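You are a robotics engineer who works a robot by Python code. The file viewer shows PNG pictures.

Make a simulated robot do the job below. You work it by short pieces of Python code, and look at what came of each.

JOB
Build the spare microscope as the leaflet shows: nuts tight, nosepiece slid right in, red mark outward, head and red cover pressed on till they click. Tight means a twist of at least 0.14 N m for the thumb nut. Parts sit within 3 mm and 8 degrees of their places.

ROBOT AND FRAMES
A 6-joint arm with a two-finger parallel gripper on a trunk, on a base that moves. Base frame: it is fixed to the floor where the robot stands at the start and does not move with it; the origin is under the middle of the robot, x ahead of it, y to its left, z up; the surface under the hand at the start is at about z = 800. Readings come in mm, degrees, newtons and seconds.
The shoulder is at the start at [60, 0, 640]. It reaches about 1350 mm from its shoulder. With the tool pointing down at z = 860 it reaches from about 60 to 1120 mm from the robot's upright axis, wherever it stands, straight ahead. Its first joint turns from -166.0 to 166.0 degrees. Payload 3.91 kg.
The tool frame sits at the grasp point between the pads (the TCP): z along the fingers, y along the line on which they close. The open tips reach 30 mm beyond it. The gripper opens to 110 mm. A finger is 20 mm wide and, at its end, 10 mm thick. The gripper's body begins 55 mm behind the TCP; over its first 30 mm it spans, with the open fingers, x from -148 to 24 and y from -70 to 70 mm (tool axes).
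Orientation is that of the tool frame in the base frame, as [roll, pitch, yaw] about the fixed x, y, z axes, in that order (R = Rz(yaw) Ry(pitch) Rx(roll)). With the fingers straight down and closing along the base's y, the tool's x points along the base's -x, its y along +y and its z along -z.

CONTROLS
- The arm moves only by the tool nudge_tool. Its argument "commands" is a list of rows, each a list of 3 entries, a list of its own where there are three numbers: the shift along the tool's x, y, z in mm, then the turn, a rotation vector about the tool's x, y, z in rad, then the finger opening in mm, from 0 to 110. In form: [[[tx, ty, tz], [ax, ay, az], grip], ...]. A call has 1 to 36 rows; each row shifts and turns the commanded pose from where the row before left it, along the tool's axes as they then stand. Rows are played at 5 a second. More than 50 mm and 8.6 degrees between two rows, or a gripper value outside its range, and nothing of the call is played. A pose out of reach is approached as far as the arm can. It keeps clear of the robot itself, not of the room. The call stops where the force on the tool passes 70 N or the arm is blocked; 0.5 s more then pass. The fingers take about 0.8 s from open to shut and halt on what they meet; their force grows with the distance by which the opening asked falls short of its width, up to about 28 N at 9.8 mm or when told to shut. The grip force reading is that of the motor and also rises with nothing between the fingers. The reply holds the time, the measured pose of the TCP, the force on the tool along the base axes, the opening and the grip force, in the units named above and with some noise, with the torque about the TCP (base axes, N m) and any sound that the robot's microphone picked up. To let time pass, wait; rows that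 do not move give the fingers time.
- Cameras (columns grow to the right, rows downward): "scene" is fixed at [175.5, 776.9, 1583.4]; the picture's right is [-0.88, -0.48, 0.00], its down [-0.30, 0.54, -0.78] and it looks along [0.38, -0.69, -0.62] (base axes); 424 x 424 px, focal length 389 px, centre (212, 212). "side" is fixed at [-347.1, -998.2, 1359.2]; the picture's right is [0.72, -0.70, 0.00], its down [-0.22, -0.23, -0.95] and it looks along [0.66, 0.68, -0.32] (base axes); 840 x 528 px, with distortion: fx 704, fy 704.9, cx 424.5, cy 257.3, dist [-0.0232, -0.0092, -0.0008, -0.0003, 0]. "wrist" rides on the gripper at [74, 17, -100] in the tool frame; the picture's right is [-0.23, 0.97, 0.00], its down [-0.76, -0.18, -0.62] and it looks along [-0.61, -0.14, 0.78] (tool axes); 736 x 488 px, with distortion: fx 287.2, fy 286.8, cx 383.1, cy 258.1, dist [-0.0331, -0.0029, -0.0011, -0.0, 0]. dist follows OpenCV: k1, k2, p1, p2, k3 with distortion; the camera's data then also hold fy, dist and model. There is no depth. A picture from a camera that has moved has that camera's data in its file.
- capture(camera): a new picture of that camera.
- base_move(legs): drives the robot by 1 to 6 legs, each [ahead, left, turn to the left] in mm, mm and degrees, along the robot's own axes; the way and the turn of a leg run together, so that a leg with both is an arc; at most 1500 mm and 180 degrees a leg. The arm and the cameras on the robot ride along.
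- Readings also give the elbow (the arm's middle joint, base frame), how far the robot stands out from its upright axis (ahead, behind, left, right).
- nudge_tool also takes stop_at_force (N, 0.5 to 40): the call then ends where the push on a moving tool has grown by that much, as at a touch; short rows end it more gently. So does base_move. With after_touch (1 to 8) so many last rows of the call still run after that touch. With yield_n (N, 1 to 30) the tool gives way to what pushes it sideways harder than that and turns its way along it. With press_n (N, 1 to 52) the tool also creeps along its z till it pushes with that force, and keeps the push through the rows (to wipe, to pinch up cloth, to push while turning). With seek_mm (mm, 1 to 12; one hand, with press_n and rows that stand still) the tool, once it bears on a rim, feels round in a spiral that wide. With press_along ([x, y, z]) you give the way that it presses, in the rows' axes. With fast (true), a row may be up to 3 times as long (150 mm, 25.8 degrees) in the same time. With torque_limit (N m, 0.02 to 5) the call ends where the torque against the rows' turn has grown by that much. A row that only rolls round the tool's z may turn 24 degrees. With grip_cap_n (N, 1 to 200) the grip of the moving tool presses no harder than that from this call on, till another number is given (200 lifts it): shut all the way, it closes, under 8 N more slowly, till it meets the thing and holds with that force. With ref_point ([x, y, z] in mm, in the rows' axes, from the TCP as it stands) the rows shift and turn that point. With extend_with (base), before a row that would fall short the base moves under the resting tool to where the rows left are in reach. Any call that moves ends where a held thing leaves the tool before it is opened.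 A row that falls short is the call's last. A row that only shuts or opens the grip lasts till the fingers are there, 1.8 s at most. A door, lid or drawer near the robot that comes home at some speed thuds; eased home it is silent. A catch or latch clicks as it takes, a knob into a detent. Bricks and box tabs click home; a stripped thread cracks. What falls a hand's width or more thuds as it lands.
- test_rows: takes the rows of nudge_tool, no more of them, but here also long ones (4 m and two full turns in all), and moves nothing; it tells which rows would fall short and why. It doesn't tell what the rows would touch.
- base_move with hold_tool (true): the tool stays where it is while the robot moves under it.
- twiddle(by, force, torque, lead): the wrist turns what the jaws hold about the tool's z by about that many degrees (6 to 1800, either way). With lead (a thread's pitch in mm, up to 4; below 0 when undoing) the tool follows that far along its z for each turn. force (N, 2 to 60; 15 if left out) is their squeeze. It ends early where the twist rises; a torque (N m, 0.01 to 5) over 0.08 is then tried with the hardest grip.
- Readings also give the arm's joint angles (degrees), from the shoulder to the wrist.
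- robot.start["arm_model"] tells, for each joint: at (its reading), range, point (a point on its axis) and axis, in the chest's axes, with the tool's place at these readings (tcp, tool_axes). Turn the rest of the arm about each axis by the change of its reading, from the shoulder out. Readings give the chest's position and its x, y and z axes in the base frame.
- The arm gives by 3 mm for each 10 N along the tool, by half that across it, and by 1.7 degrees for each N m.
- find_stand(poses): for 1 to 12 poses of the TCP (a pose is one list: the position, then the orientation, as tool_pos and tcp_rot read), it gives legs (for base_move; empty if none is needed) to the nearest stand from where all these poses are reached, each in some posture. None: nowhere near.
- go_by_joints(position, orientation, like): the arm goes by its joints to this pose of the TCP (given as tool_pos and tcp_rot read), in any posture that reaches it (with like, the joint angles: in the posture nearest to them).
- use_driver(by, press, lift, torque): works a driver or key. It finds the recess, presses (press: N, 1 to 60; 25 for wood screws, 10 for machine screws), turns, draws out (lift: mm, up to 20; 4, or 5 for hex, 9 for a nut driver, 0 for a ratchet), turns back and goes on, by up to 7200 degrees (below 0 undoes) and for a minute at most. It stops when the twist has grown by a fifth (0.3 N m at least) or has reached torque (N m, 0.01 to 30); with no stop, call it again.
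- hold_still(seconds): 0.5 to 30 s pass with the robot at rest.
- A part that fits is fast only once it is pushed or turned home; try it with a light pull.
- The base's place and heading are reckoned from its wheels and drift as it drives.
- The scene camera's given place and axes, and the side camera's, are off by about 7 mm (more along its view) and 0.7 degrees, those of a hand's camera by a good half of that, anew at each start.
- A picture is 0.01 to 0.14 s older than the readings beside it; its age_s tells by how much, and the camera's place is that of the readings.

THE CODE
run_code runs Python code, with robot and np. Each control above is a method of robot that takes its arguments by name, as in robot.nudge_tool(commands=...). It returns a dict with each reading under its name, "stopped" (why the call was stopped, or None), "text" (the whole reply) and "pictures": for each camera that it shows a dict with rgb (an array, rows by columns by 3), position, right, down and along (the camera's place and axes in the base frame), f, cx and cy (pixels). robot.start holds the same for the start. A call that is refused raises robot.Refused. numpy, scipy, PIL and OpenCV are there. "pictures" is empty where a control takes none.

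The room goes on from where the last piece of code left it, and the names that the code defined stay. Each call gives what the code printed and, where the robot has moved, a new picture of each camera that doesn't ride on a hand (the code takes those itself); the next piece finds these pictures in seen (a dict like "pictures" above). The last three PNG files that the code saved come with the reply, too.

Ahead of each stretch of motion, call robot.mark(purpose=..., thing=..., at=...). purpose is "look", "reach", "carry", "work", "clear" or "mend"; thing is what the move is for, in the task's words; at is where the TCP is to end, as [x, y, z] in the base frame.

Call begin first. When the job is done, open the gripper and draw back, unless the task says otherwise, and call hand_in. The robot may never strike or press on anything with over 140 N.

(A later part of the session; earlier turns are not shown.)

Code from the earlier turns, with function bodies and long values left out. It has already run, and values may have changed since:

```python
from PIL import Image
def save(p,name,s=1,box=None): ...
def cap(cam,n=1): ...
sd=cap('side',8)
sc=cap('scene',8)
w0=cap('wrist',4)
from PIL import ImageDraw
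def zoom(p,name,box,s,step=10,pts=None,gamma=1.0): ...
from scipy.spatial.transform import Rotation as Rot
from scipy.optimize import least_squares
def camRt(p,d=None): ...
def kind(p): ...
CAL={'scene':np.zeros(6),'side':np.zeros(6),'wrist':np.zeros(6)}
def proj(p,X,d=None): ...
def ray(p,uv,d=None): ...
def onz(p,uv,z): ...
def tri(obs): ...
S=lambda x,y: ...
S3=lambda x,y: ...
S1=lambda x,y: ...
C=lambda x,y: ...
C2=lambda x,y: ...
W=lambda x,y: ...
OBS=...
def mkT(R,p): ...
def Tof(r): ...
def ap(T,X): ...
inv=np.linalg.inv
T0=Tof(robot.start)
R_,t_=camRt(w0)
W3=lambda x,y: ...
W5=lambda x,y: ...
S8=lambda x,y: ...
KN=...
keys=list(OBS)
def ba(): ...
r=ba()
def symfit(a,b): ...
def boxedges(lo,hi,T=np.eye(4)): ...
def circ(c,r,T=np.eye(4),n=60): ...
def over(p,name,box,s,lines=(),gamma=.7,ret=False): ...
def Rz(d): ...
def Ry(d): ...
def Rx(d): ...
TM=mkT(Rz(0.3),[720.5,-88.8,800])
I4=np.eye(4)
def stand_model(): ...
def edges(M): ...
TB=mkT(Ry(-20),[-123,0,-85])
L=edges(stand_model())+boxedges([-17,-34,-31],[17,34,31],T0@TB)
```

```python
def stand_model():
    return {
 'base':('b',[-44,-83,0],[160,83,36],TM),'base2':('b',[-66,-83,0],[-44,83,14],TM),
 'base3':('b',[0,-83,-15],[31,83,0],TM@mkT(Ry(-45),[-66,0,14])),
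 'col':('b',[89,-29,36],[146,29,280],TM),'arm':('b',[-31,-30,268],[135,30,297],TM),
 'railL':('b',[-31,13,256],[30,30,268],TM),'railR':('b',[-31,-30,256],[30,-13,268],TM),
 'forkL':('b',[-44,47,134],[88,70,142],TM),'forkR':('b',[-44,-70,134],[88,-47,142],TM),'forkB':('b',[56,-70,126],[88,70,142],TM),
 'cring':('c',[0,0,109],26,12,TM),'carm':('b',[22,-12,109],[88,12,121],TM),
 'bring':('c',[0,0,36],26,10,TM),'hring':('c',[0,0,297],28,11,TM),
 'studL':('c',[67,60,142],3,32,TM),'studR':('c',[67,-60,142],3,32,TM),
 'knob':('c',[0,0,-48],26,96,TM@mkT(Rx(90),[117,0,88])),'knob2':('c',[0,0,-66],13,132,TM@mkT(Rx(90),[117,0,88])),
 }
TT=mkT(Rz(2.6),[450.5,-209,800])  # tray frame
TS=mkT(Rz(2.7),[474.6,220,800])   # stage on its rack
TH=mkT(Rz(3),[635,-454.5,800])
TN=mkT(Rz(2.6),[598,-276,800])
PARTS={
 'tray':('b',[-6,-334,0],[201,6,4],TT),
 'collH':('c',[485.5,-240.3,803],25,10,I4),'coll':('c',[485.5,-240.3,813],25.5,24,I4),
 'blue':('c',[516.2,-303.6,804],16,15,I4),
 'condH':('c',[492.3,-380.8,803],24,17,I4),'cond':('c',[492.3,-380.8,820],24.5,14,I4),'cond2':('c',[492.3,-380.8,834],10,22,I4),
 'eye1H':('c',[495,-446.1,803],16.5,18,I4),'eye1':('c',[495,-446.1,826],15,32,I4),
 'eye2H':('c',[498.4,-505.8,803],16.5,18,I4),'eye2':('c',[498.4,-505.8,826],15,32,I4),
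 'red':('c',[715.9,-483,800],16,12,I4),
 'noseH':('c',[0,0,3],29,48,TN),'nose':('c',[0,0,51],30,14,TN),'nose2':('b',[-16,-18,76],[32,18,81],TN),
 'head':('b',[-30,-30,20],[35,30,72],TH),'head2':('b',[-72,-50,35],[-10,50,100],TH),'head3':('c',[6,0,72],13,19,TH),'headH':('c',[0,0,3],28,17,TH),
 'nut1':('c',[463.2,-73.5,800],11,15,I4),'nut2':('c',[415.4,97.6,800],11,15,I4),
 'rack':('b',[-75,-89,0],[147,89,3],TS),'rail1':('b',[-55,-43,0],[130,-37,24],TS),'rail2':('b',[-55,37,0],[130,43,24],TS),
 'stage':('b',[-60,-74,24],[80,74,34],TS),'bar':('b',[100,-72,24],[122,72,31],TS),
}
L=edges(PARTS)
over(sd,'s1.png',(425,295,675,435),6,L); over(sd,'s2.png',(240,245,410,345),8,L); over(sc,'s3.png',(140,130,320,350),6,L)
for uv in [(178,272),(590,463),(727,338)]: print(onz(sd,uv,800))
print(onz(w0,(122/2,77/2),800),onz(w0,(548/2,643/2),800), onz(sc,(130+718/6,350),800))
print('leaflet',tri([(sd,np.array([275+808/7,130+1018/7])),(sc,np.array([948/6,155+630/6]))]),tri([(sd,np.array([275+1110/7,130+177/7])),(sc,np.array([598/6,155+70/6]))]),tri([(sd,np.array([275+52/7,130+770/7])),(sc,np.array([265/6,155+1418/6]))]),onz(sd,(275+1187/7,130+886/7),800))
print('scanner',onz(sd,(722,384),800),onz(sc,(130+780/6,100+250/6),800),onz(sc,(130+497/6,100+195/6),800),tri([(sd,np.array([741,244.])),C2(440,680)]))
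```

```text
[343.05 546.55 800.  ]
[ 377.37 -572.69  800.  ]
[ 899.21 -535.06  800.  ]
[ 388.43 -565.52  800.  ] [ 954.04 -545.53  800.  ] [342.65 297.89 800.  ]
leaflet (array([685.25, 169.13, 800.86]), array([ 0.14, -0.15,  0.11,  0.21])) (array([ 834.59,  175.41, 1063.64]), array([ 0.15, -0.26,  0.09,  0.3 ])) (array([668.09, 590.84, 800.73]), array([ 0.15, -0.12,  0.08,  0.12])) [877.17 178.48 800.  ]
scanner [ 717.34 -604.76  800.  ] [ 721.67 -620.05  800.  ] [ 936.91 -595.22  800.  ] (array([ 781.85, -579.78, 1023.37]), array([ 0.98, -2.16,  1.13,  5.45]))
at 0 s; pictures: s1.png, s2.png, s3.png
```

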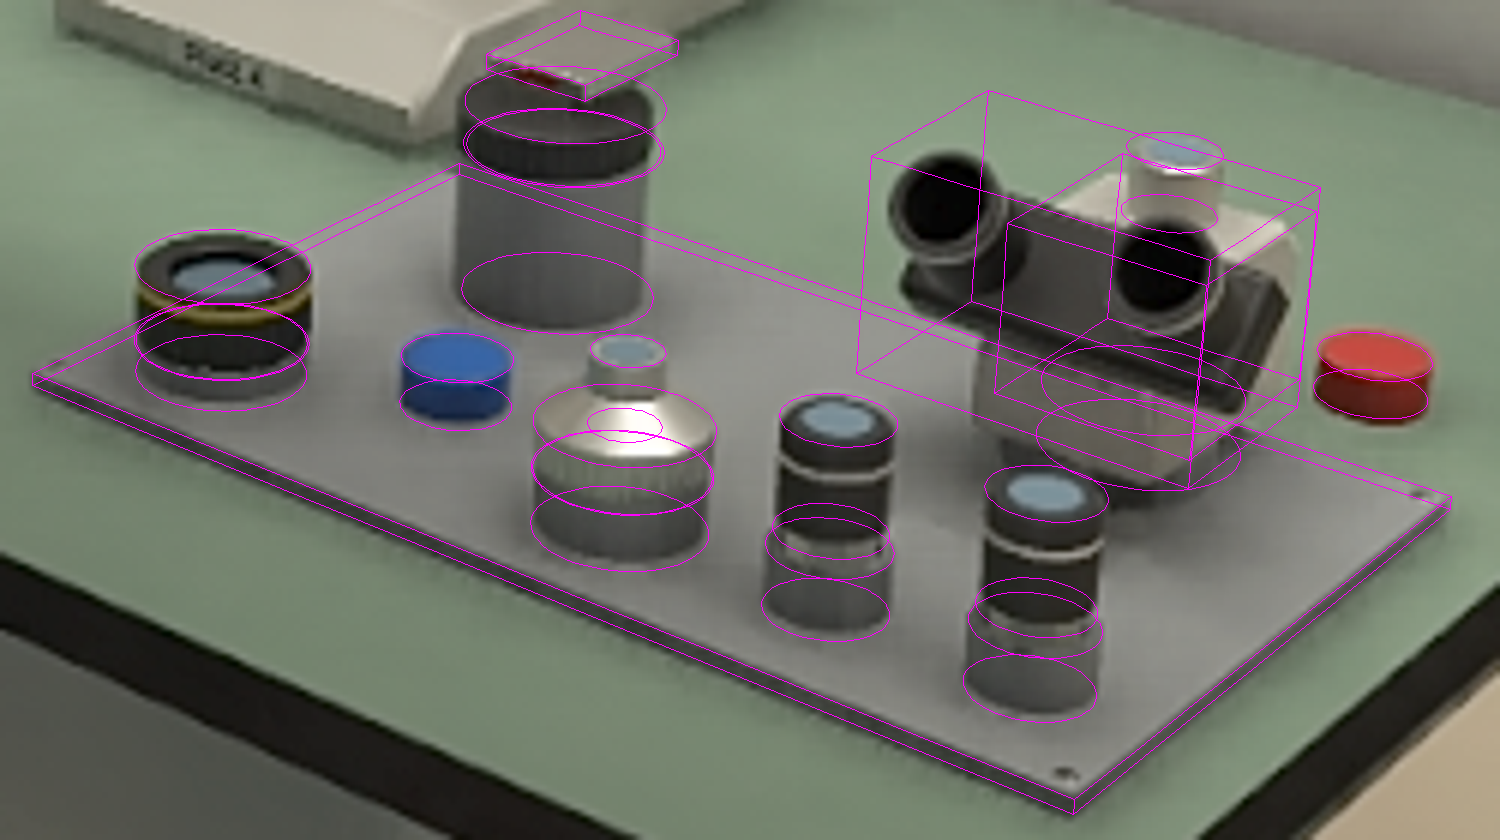

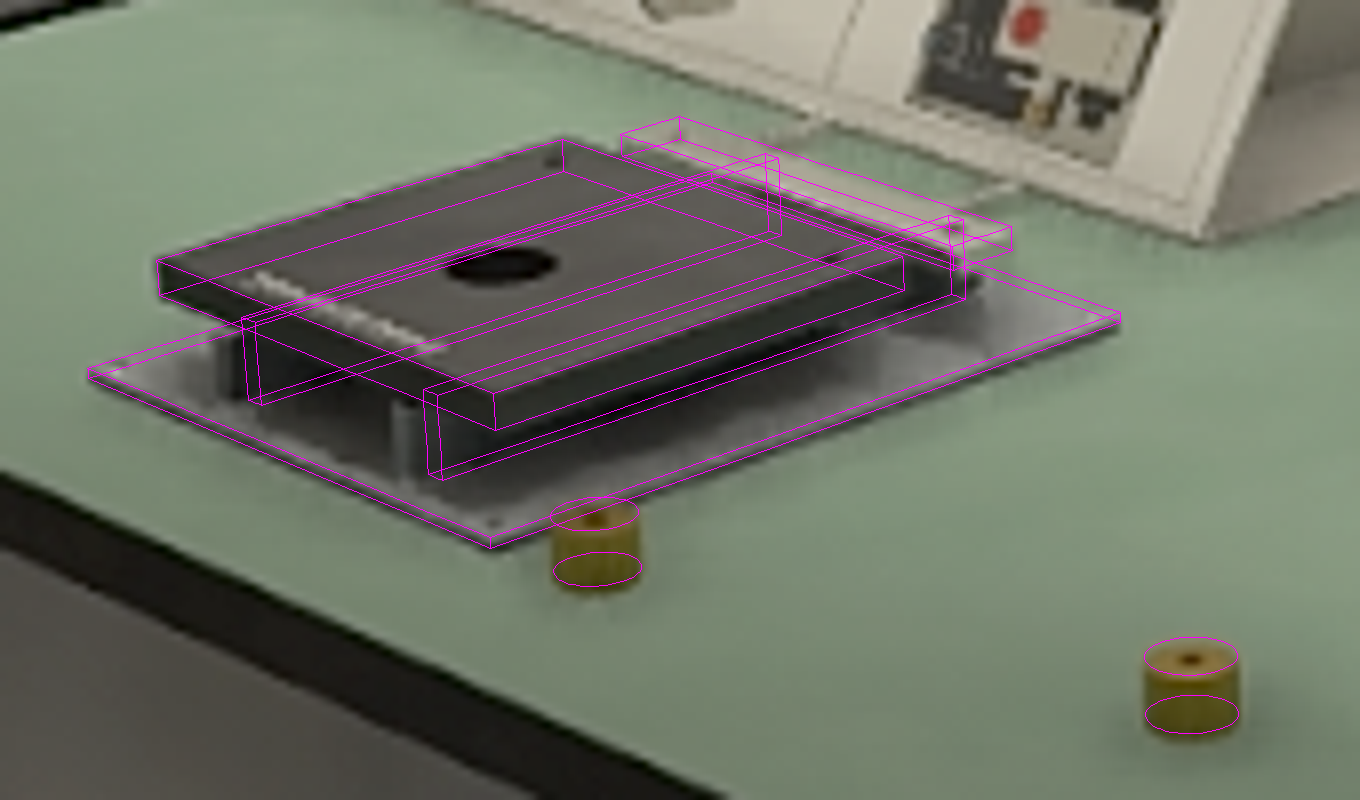

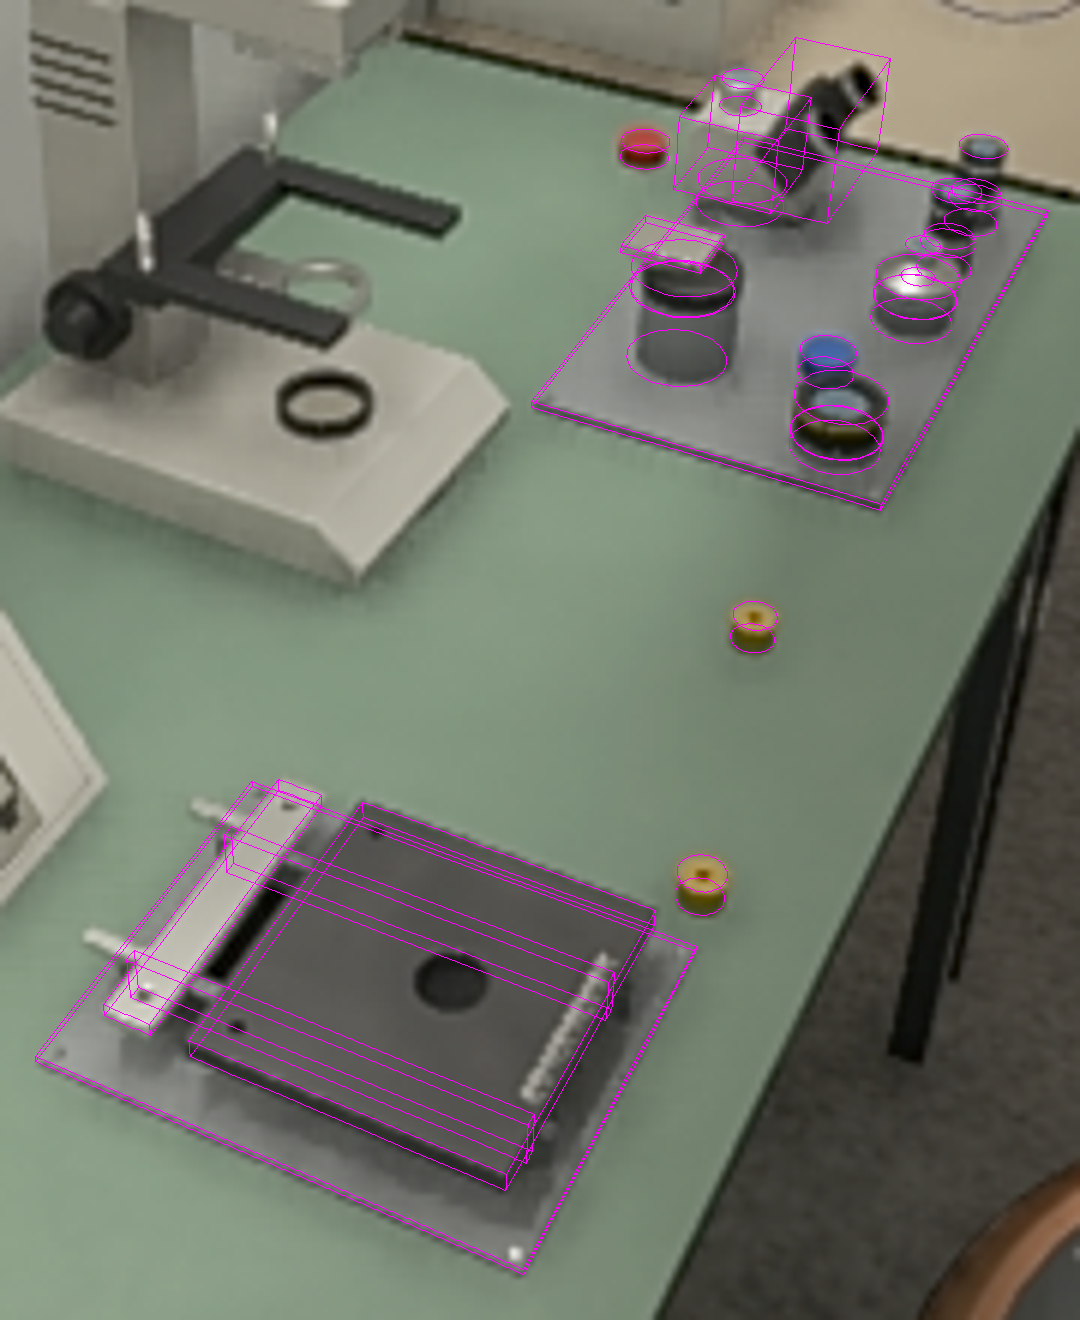

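```python
AM=robot.start['arm_model']
Q0=np.array(AM['at']);QP=np.array(AM['point']);QA=np.array(AM['axis']);QR=np.array(AM['range'])
JI=[0,1,3,4,5,6]
def ortho(R):
    U,_,Vt=np.linalg.svd(R);return U@Vt
TC0=mkT(ortho(np.array(AM['tool_axes']).T),AM['tcp'])
def chestT(r): return mkT(ortho(np.array(r['chest axes']).T),r['chest position'])
CH=chestT(robot.start)
def rotm(a,t):
    a=a/np.linalg.norm(a);K=np.array([[0,-a[2],a[1]],[a[2],0,-a[0]],[-a[1],a[0],0]]);return np.eye(3)+np.sin(t)*K+(1-np.cos(t))*K@K
def fk(q,ch=None,full=False):
    T=(CH if ch is None else ch).copy(); P=[];A=[]
    for j in JI:
        P.append(ap(T,QP[j]));A.append(T[:3,:3]@QA[j])
        R=rotm(QA[j],np.radians(q[j]-Q0[j])); T=T@mkT(R,QP[j]-R@QP[j])
    T=T@TC0
    return (T,np.array(P),np.array(A)) if full else T
def ik(Tt,q,ch=None,it=60):
    q=np.array(q,float)
    for i in range(it):
        T,P,A=fk(q,ch,True)
        e=np.r_[(Tt[:3,3]-T[:3,3])/300,Rot.from_matrix(Tt[:3,:3]@T[:3,:3].T).as_rotvec()]
        if np.linalg.norm(e)<1e-4: break
        J=np.vstack([np.cross(A,T[:3,3]-P).T/300,A.T])
        dq=np.linalg.solve(J.T@J+1e-4*np.eye(6),J.T@e); m=np.abs(dq).max()
        if m>.3:dq*=.3/m
        q[JI]+=np.degrees(dq)
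    return q,np.linalg.norm(e)
def margin(q): return min(min(q[j]-QR[j,0],QR[j,1]-q[j]) for j in JI)
def iks(Tt,ch=None):
    out=[]
    for s in ([0,0,0,90,0,60,0],[0,0,0,90,0,-60,0],[0,0,0,90,90,60,0],[0,0,0,90,-90,60,0]):
        q,e=ik(Tt,s,ch,100)
        if e<1e-3:
            q=(q+180)%360-180; q2=q.copy(); q2[4]+=180;q2[6]+=180;q2[5]=2*J6Z-q[5]; q2=(q2+180)%360-180
            q2=(ik(Tt,q2,ch)[0]+180)%360-180
            return sorted([q,q2],key=lambda a:-a[5])
    return out
J6Z=Q0[5]-np.degrees(np.arccos(QA[4]@QA[6])); print('J6 zero',J6Z)
RD=np.diag([-1.,1,-1])
def ori(az=0,tilt=0,roll=0): return Rz(az)@Ry(-tilt)@RD@Rz(roll)
def pose(p,az=0,tilt=0,roll=0,ref=(0,0,0)):
    R=ori(az,tilt,roll); return mkT(R,np.array(p,float)-R@np.array(ref,float))
def boxpts(lo,hi,T=np.eye(4),h=5):
    g=[np.linspace(lo[i],hi[i],max(2,int(np.ceil((hi[i]-lo[i])/h))+1)) for i in range(3)]
    P=np.stack(np.meshgrid(*g,indexing='ij'),-1); m=np.zeros(P.shape[:3],bool); m[[0,-1]]=1;m[:,[0,-1]]=1;m[:,:,[0,-1]]=1
    return ap(T,P[m])
def cylpts(c,r,hh,T=np.eye(4),h=5):
    return np.vstack([circ(np.array(c)+[0,0,z],r,T,int(2*np.pi*r/h)+2) for z in np.linspace(0,hh,int(hh/h)+2)])
RC=np.array([[-.23,.97,0],[-.76,-.18,-.62],[-.61,-.14,.78]]).T
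HAND={'body':boxpts([-24,-59,-103],[24,59,-55]),'flange':cylpts([0,0,-165],37,62),
      'box':boxpts([-17,-35,-31],[17,45,31],TB),'brk':boxpts([-100,-20,-142],[-30,25,-118]),
      'cam':np.vstack([boxpts([-14,-14,-27],[14,14,2],mkT(ortho(RC),[74,17,-100])),boxpts([30,5,-135],[85,25,-108])])}
def handpts(op):
    H=dict(HAND); o=op/2
    f=np.vstack([boxpts([-10,o,0],[10,o+10,30],h=3),boxpts([-10,o,-43],[10,o+13,0],h=4),boxpts([-11,o,-70],[11,o+15,-43])])
    H['fL']=f;H['fR']=f*[1,-1,1]; return H
TTab=mkT(Rz(2.3),[361,0,800])
ROOM={'table':('b',[0,-1500,-35],[600,1500,0],TTab),'wall':('b',[585,-1500,-800],[700,1500,1500],TTab),
      'leaf':('b',[0,0,-8],[305,425,0],mkT(Rz(2.3)@Ry(-60.4),[685,168,800])),
      'leaf2':('b',[120,0,0],[195,425,200],mkT(Rz(2.3),[685,168,800])),
      'scanner':('b',[715,-950,800],[950,-595,1040],I4)}
TN=mkT(Rz(2.6),[593.5,-276.5,800]);TH=mkT(Rz(3),[630,-454.5,800])
PARTS.update({'noseH':('c',[0,0,3],29,48,TN),'nose':('c',[0,0,51],30,14,TN),'nose2':('b',[-12,-18,76],[37,18,81],TN),
 'head':('b',[-35,-30,16],[40,30,74],TH),'head2':('b',[-68,-55,42],[-10,55,100],TH),'head3':('c',[11,0,72],13,19,TH),'headH':('c',[0,0,3],28,13,TH)})
SC={**stand_model(),**PARTS,**ROOM}
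def sdf(v,P):
    T=v[-1]; Q=(P-T[:3,3])@T[:3,:3]
    if v[0]=='b':
        lo=np.array(v[1]);hi=np.array(v[2]); d=np.abs(Q-(lo+hi)/2)-(hi-lo)/2
    else:
        Q=Q-v[1]; d=np.c_[np.hypot(Q[:,0],Q[:,1])-v[2],np.abs(Q[:,2]-v[3]/2)-v[3]/2]
    return np.linalg.norm(np.maximum(d,0),axis=1)+np.minimum(d.max(1),0)
def clear(T,op,skip=(),held=None,q=None,n=4,ch=None):
    H={k:(ap(T,P),0) for k,P in handpts(op).items()}
    if held is not None: H['held']=(ap(T,held),0)
    H['wrist']=(ap(T,[[0,0,-205]]),62)
    if q is not None:
        _,P,A=fk(q,ch,True); H['fore']=(np.linspace(P[3],P[4],20),55)
    out=[]
    for h,(P,r) in H.items():
        c=P.mean(0,keepdims=True); rad=np.linalg.norm(P-c,axis=1).max()+r
        for k,v in SC.items():
            if k in skip: continue
            if sdf(v,c)[0]>rad+40: continue
            out.append((round(float(sdf(v,P).min()-r),1),h,k))
    return sorted(out)[:n]
for tilt in (45,50,55,60,65):
  for az in (0,20,40):
    Tp=pose([485.5,-240.3,829],az,tilt,ref=[0,0,20]); Tq=pose([720.5,-88.8,862],az,tilt,ref=[0,0,20]); Tu=pose([720.5,-88.8,880],az,tilt,ref=[0,0,20])
    print(tilt,az,clear(Tp,70,['coll'],n=2),clear(Tq,70,n=2),clear(Tu,52,n=2))
```

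```text
J6 zero -9.418907100666729e-05
45 0 [(10.2, 'fL', 'collH'), (10.2, 'fR', 'collH')] [(-1.5, 'body', 'forkL'), (-1.4, 'body', 'forkR')] [(-5.7, 'box', 'railL'), (-5.7, 'box', 'railR')]
45 20 [(9.2, 'fR', 'blue'), (10.2, 'fL', 'collH')] [(-3.2, 'body', 'forkR'), (0.6, 'fR', 'forkR')] [(-5.7, 'box', 'railL'), (-5.7, 'box', 'railR')]
45 40 [(9.8, 'fR', 'blue'), (10.2, 'fL', 'collH')] [(-3.2, 'body', 'forkR'), (0.6, 'fR', 'forkR')] [(-5.7, 'box', 'railL'), (-4.9, 'box', 'railR')]
50 0 [(10.2, 'fL', 'collH'), (10.2, 'fR', 'collH')] [(2.7, 'body', 'forkL'), (3.0, 'body', 'forkR')] [(-5.8, 'box', 'railL'), (-5.8, 'box', 'railR')]
50 20 [(9.1, 'fR', 'blue'), (10.2, 'fL', 'collH')] [(-3.9, 'body', 'forkR'), (5.7, 'box', 'railL')] [(-5.8, 'box', 'railL'), (-5.8, 'box', 'railR')]
50 40 [(9.7, 'fR', 'blue'), (10.2, 'fL', 'collH')] [(-3.9, 'body', 'forkR'), (5.7, 'box', 'railR')] [(-5.8, 'box', 'railL'), (-5.8, 'box', 'railR')]
55 0 [(10.3, 'fL', 'collH'), (10.3, 'fR', 'collH')] [(9.3, 'fL', 'bring'), (9.3, 'fR', 'bring')] [(-4.5, 'box', 'railL'), (-4.5, 'box', 'railR')]
55 20 [(9.1, 'fR', 'blue'), (10.3, 'fL', 'collH')] [(-0.9, 'body', 'forkR'), (8.9, 'box', 'railR')] [(-5.7, 'box', 'railR'), (-3.3, 'body', 'forkR')]
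55 40 [(9.6, 'fR', 'blue'), (10.3, 'fL', 'collH')] [(-3.6, 'body', 'forkR'), (8.6, 'box', 'railR')] [(-5.7, 'box', 'railR'), (-3.9, 'fR', 'forkR')]
60 0 [(10.5, 'fL', 'collH'), (10.5, 'fR', 'collH')] [(9.5, 'fL', 'bring'), (9.5, 'fR', 'bring')] [(-0.2, 'box', 'railL'), (-0.2, 'box', 'railR')]
60 20 [(9.1, 'fR', 'blue'), (10.5, 'fL', 'collH')] [(6.4, 'body', 'forkR'), (9.5, 'fL', 'bring')] [(-3.7, 'body', 'forkR'), (-1.0, 'box', 'railR')]
60 40 [(8.5, 'cam', 'table'), (9.3, 'fR', 'blue')] [(0.2, 'body', 'forkR'), (9.5, 'fL', 'bring')] [(-3.7, 'body', 'forkR'), (-1.7, 'box', 'railR')]
65 0 [(10.7, 'fL', 'collH'), (10.7, 'fR', 'collH')] [(9.7, 'fL', 'bring'), (9.7, 'fR', 'bring')] [(4.3, 'box', 'railL'), (4.3, 'box', 'railR')]
65 20 [(9.0, 'fR', 'blue'), (10.7, 'fL', 'collH')] [(9.7, 'fL', 'bring'), (9.7, 'fR', 'bring')] [(-1.5, 'body', 'forkR'), (3.6, 'box', 'railR')]
65 40 [(-3.2, 'cam', 'table'), (9.0, 'fR', 'blue')] [(8.4, 'body', 'forkR'), (9.7, 'fL', 'bring')] [(-3.5, 'body', 'forkR'), (3.4, 'box', 'railR')]
at 0 s; pictures: none, as the robot has not moved
```

```python
ST={'r':robot.start,'op':110.}
def cur(): return Tof(ST['r'])
def curq(): return np.array(ST['r']['joint angles'])
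def plan(wps,T=None,op=None,ref=(0,0,0),win=15,w=8.0):
    # wps: (pose, opening, mm per row)
    T=cur() if T is None else T; op=ST['op'] if op is None else op; ref=np.array(ref,float)
    P=[ap(T,ref)];Q=[Rot.from_matrix(T[:3,:3]).as_quat()];O=[op]
    for wp in wps:
        T2,op2,v=wp[:3]; ww=wp[3] if len(wp)>3 else w
        if op2 is None: op2=op
        rv=Rot.from_matrix(T[:3,:3].T@T2[:3,:3]).as_rotvec(); a,b=ap(T,ref),ap(T2,ref)
        n=max(1,int(np.ceil(10*max(np.linalg.norm(b-a)/v,np.degrees(np.linalg.norm(rv))/ww))))
        for s in np.arange(1,n+1)/n:
            P.append(a+(b-a)*s); q=(Rot.from_matrix(T[:3,:3])*Rot.from_rotvec(rv*s)).as_quat()
            Q.append(q if q@Q[-1]>0 else -q); O.append(op+(op2-op)*s)
        T,op=T2,op2
    D=np.c_[P,Q,O]; D=np.vstack([np.repeat(D[:1],win-1,0),D,np.repeat(D[-1:],win-1,0)])
    D=np.stack([np.convolve(D[:,i],np.ones(win)/win,'valid') for i in range(8)],1)
    n=int(np.ceil((len(D)-1)/10)); s=np.linspace(0,len(D)-1,n+1)
    D=np.stack([np.interp(s,np.arange(len(D)),D[:,i]) for i in range(8)],1)
    out=[]
    for d in D:
        R=Rot.from_quat(d[3:7]).as_matrix(); out.append((mkT(R,d[:3]-R@ref),float(np.clip(d[7],0,110))))
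    return out
def rows_of(path):
    rows=[]
    for (A,_),(B,o) in zip(path[:-1],path[1:]):
        D=inv(A)@B; rows.append([[round(float(x),3) for x in D[:3,3]],[round(float(x),5) for x in Rot.from_matrix(D[:3,:3]).as_rotvec()],round(o,2)])
    return rows
def check(path,skip=(),held=None,q=None,width=None,verbose=False,ch=None):
    q=curq() if q is None else q; worst={}; mm=999; dqm=0; em=0
    for i,(T,o) in enumerate(path):
        q2,e=ik(T,q,ch); dq=np.abs(q2-q).max(); q=q2; em=max(em,e)
        if i: dqm=max(dqm,dq)
        mm=min(mm,margin(q))
        c=clear(T,max(o,width or 0),skip,held,q,n=6,ch=ch)
        for d,h,k in c:
            if (h,k) not in worst or d<worst[(h,k)][0]: worst[(h,k)]=(d,i)
        if verbose: print(i,T[:3,3].round(0),q.round(0),c[:2])
    print('rows',len(path)-1,'ikerr %.4f jointmargin %.0f maxdq %.0f'%(em,mm,dqm),'qend',q.round(0),sorted([(v[0],v[1])+k for k,v in worst.items()])[:6])
    return q
def upd(r,show=True):
    global CH
    ST['r']=r
    if 'chest axes' in r: CH=chestT(r)
    if show: print('t',r['t'],'pos',r['tool_pos'],'rot',r['tcp_rot'],'F',r['ft_force'],'M',r['moment'],'op',r['opening'],r['gripper_force'],'stop:',r['stopped'],{k:v for k,v in r.items() if k not in robot.start})
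    return r
def run(path,extra=(),show=True,**kw):
    rows=rows_of(path)+list(extra)
    for i in range(0,len(rows),36):
        r=robot.nudge_tool(commands=rows[i:i+36],**kw); ST['op']=rows[i:i+36][-1][2]; upd(r,show)
        if r['stopped']: break
    return r
def still(o,n=1): return [[[0,0,0],[0,0,0],o]]*n
def mark(p,t,T): robot.mark(purpose=p,thing=t,at=[round(float(x),1) for x in T[:3,3]])
def sh(T,d): T=T.copy();T[:3,3]+=d;return T
def sht(T,d): return T@mkT(np.eye(3),d)
REF=[0,0,20]
Tp=pose([485.5,-240.3,828],15,70,ref=REF)
Tpre=sh(Tp,Rz(15)@[-35,0,50])
Tl=pose([480,-245,960],12,45,ref=REF)
p1=plan([(Tl,90,40),(Tpre,72,30),(Tp,72,20)],ref=REF); q=check(p1,['coll'],verbose=True)
heldc=ap(inv(Tp),cylpts([485.5,-240.3,804],25.5,33))
Tq=pose([720.5,-88.8,876],0,70,ref=REF)
p2=plan([(sh(Tp,[0,0,30]),0,15),(pose([520,-190,895],10,70,ref=REF),0,40),(pose([620,-95,880],0,70,ref=REF),0,40),(Tq,0,25)],T=Tp,op=0,ref=REF); q=check(p2,['coll','collH','tray'],heldc,q,51,verbose=True)
```

```text
0 [ 561. -191. 1134.] [ 21.  -5.   0.  88.  -0.  96. -21.] []
1 [ 555. -194. 1125.] [ 22.  -6.   0.  91.   1.  93. -22.] []
2 [ 541. -203. 1101.] [ 25.  -9.   0.  97.   5.  85. -27.] []
3 [ 525. -212. 1075.] [ 29. -13.   0. 103.  10.  76. -34.] []
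4 [ 509. -221. 1049.] [ 33. -15.   0. 109.  17.  69. -43.] []
5 [ 494. -231. 1023.] [ 37. -18.   0. 115.  26.  63. -53.] []
6 [ 478. -240.  996.] [ 42. -19.   0. 120.  36.  59. -66.] []
7 [ 465. -248.  969.] [ 47. -20.   0. 125.  48.  57. -80.] []
8 [ 454. -250.  942.] [ 51. -20.   0. 131.  60.  58. -93.] []
9 [ 444. -252.  915.] [  55.  -19.    0.  135.   71.   60. -106.] []
10 [ 437. -253.  889.] [  57.  -17.    0.  139.   80.   64. -117.] [(57.4, 'fR', 'blue'), (58.9, 'fL', 'collH')]
11 [ 443. -252.  871.] [  57.  -15.    0.  141.   83.   64. -121.] [(39.7, 'fR', 'blue'), (41.0, 'fL', 'collH')]
12 [ 454. -249.  855.] [  55.  -14.    0.  142.   85.   62. -123.] [(22.4, 'fR', 'blue'), (25.2, 'fL', 'collH')]
13 [ 464. -246.  840.] [  54.  -12.    0.  142.   87.   61. -126.] [(9.8, 'fR', 'blue'), (13.5, 'fL', 'collH')]
14 [ 467. -245.  835.] [  53.  -12.    0.  143.   88.   61. -127.] [(7.9, 'fR', 'blue'), (11.2, 'fL', 'tray')]
rows 14 ikerr 0.0001 jointmargin 4 maxdq 14 qend [  53.  -12.    0.  143.   88.   61. -127.] [(7.9, 14, 'fR', 'blue'), (11.2, 14, 'fL', 'tray'), (11.2, 14, 'fR', 'tray'), (11.6, 14, 'fL', 'collH'), (11.6, 14, 'fR', 'collH'), (15.2, 14, 'fL', 'table')]
0 [ 467. -245.  835.] [  53.  -12.    0.  143.   88.   61. -127.] [(4.0, 'held', 'table'), (15.2, 'fL', 'table')]
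1 [ 467. -245.  840.] [  53.  -12.    0.  142.   88.   61. -126.] [(9.3, 'held', 'table'), (15.9, 'cam', 'table')]
2 [ 467. -245.  854.] [  53.  -13.    0.  141.   87.   61. -124.] [(16.2, 'cam', 'table'), (23.0, 'held', 'table')]
3 [ 474. -235.  871.] [  51.  -15.    0.  141.   87.   59. -121.] [(21.9, 'cam', 'table'), (39.7, 'held', 'table')]
4 [ 491. -209.  890.] [  46.  -18.    0.  141.   89.   52. -117.] [(35.0, 'cam', 'table'), (49.9, 'fR', 'nose')]
5 [ 514. -181.  899.] [  39.  -19.    0.  141.   93.   44. -115.] [(39.6, 'cam', 'table'), (52.9, 'fR', 'nose')]
6 [ 542. -154.  896.] [  31.  -19.    0.  141.  100.   35. -117.] [(36.3, 'cam', 'table'), (64.1, 'fR', 'nose')]
7 [ 570. -126.  892.] [  23.  -18.    0.  141.  111.   27. -123.] [(32.0, 'cam', 'table'), (34.6, 'cam', 'nut1')]
8 [ 597. -102.  888.] [  17.  -16.    0.  140.  126.   21. -134.] [(15.4, 'cam', 'nut1'), (28.3, 'cam', 'table')]
9 [622. -94. 886.] [  14.  -14.    0.  138.  135.   19. -141.] [(14.9, 'cam', 'nut1'), (21.6, 'held', 'base')]
10 [646. -92. 885.] [  13.  -11.    0.  136.  138.   19. -144.] [(9.1, 'held', 'bring'), (18.2, 'held', 'base')]
11 [671. -91. 884.] [  12.   -9.    0.  134.  141.   19. -147.] [(7.2, 'held', 'bring'), (17.2, 'held', 'base')]
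12 [693. -89. 883.] [  12.   -7.    0.  132.  144.   19. -149.] [(6.3, 'held', 'bring'), (11.6, 'box', 'railL')]
13 [702. -89. 883.] [  11.   -6.    0.  131.  144.   18. -150.] [(6.0, 'held', 'bring'), (11.5, 'box', 'railL')]
rows 13 ikerr 0.0000 jointmargin 4 maxdq 15 qend [  11.   -6.    0.  131.  144.   18. -150.] [(4.0, 0, 'held', 'table'), (6.0, 13, 'held', 'bring'), (11.5, 13, 'box', 'railL'), (11.5, 13, 'box', 'railR'), (14.9, 9, 'cam', 'nut1'), (15.2, 0, 'fL', 'table')]
at 0 s; pictures: none, as the robot has not moved
```

```python
VIEWS={}
def look(name,n=3,cams=('wrist','side','scene')):
    d={c:cap(c,n) for c in cams}; d['T']=cur(); d['op']=ST['r']['opening']; d['q']=curq(); VIEWS[name]=d
    if 'wrist' in d:
        R_,t_=camRt(d['wrist']); D=inv(cur())@mkT(R_,t_); print('cam in tool',D[:3,3],Rot.from_matrix(D[:3,:3]).as_euler('xyz',degrees=True))
    return d
VIEWS['0']={'wrist':w0,'side':sd,'scene':sc,'T':T0,'op':110}
R_,t_=camRt(w0); D=inv(T0)@mkT(R_,t_); print('cam in tool',D[:3,3],Rot.from_matrix(D[:3,:3]).as_euler('xyz',degrees=True))
mark('reach','lamp lens',Tp)
p=plan([(Tl,90,40)],ref=REF); check(p)
r=run(p); print(Tl[:3,3],Rot.from_matrix(Tl[:3,:3]).as_euler('xyz',degrees=True)); print(r['text']); print(fk(curq())[:3,3])
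v1=look('1'); save(v1['wrist'],'w.png',2)
```

```text
cam in tool [  70.43   18.78 -101.3 ] [-38.64   0.04 103.04]
rows 8 ikerr 0.0001 jointmargin 19 maxdq 12 qend [ 46. -20.   0. 124.  46.  58. -78.] []
t 2.6 pos [467.0, -248.2, 975.7] rot [-179.7, 45.2, -167.6] F [-0.1, -0.1, 0.2] M [0.0, 0.02, -0.01] op 90.9 0.0 stop: None {"joints allow a turn about the tool's z of": [250.0, -90.0]}
[ 466.17 -247.94  974.14] [ 180.   45. -168.]
t: 2.6
tool_pos: [467.0, -248.2, 975.7]
tcp_rot: [-179.7, 45.2, -167.6]
ft_force: [-0.1, -0.1, 0.2]
moment: [0.0, 0.02, -0.01]
opening: 90.9
gripper_force: 0.0
joint angles: [46.5, -20.0, 0.0, 124.5, 45.8, 57.5, -78.1]
elbow: [-49.6, 113.7, 1214.1]
joints allow a turn about the tool's z of: [250.0, -90.0]
robot x, y, heading: [-0.8, 0.2, 0.2]
stands out: [535.0, 305.0, 305.0, 348.0]
chest position: [61.2, -1.2, 639.3]
chest axes: [[1.0, -0.0001, -0.0013], [0.0001, 1.0, 0.0003], [0.0013, -0.0003, 1.0]]
[ 464.66 -248.09  976.89]
cam in tool [ 71.73  18.98 -99.16] [-38.53  -0.1  103.22]
at 3 s; pictures: scene, side, w.png
```

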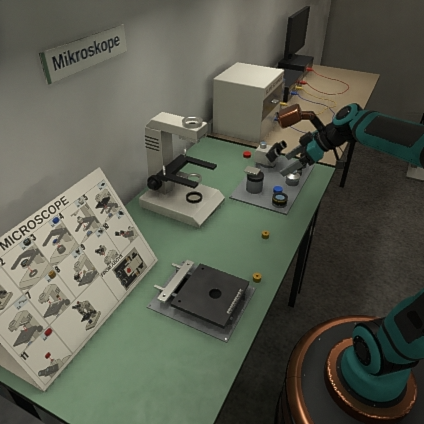

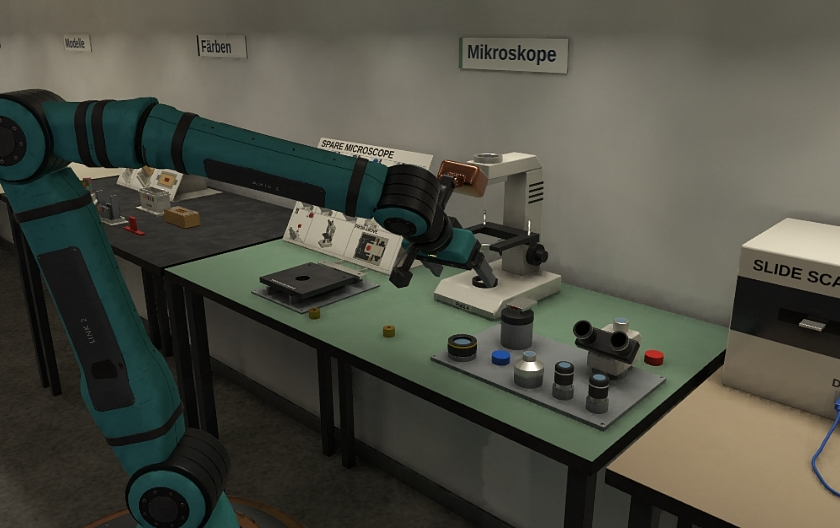

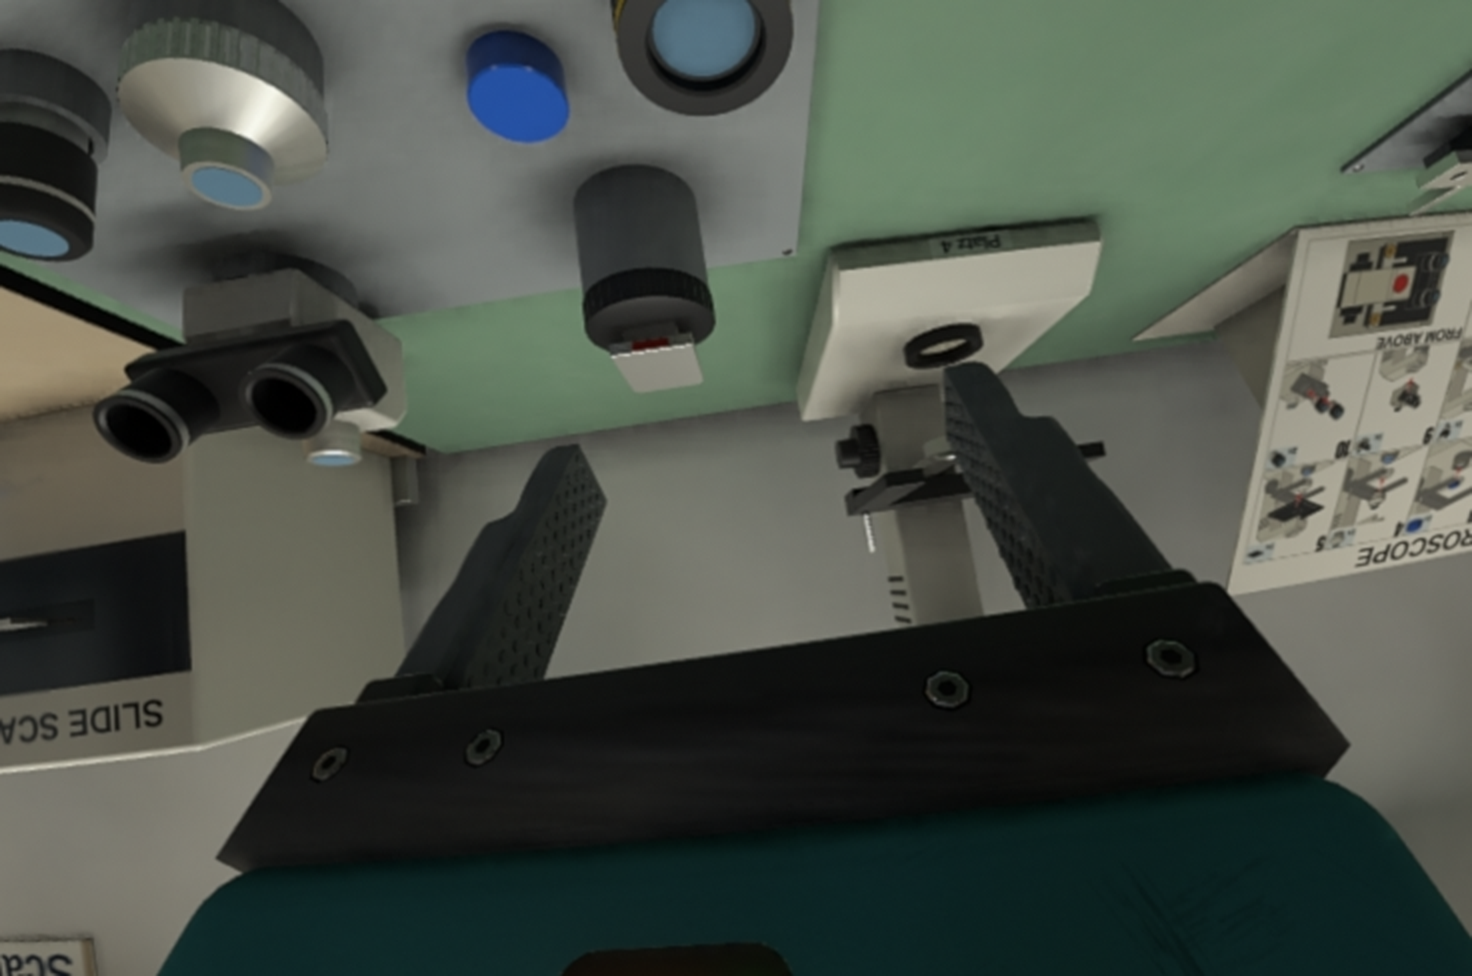

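```python
def camT(p): 
    R_,t_=camRt(p); return mkT(R_,t_)
def pT(D,s=''): print(s,D[:3,3],Rot.from_matrix(D[:3,:3]).as_euler('xyz',degrees=True))
pT(inv(Tl)@camT(v1['wrist'])); pT(inv(T0)@camT(w0))
print(robot.test_rows(commands=still(90)))
print(ST['r']['pictures'].keys())
for i in range(3): print(robot.capture(camera='wrist')['pictures']['wrist']['position'])
w1=v1['wrist']
Wv=lambda v,x,y,s=2,o=(0,0):(VIEWS[v]['wrist'],np.array([o[0]+x/s,o[1]+y/s]))
new={'blue':(518,103),'cond':(226,186),'port':(334,458),'tube1':(287,402),'tube2':(138,427),'scr3':(788,252),'studRt':(872,552),'bring':(944,351),'scr7':(1358,167),'npFL':(693,342),'npFR':(613,356),'npBR':(632,393),'npBL':(703,382),'baseFR':(836,270),'baseFL':(1101,238)}
for k,uv in new.items():
    print(k,proj(w1,tri(OBS[k])[0])-np.array(uv)/2)
zoom(w1,'s1.png',(0,0,420,240),4,gamma=.7)
zoom(w1,'s2.png',(380,60,736,320),4,gamma=.7)
T=cur()
over(v1['side'],'s3.png',(370,140,560,310),7,boxedges([-17,-35,-31],[17,45,31],T@TB)+boxedges([-14,-14,-27],[14,14,2],T@mkT(ortho(RC),[74,17,-100]))+boxedges([-10,-55.4,0],[10,-45.4,30],T))
```

```text
[ 70.53  18.23 -99.46] [-38.73  -0.07 102.94]
 [  70.43   18.78 -101.3 ] [-38.64   0.04 103.04]
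{'stopped': None, 'text': 'every row is in reach', 'every row is in reach': '', 'pictures': {}}
dict_keys([])
[ 344.8 -255.1  994.6]
[ 344.8 -255.1  994.6]
[ 344.8 -255.1  994.6]
blue [ 0.27 -0.77]
cond [-1.49 -1.78]
port [-1.79  1.37]
tube1 [-1.69  0.59]
tube2 [0.38 0.67]
scr3 [-0.87 -2.66]
studRt [ 0.44 -1.44]
bring [ 0.83 -0.5 ]
scr7 [ 1.23 -1.61]
npFL [-0.56 -0.88]
npFR [-1.34 -0.98]
npBR [ 3.08 -0.33]
npBL [-0.14 -0.01]
baseFR [ 0.54 -1.24]
baseFL [ 1.1  -0.92]
at 3 s; pictures: scene, side, s1.png, s2.png, s3.png
```

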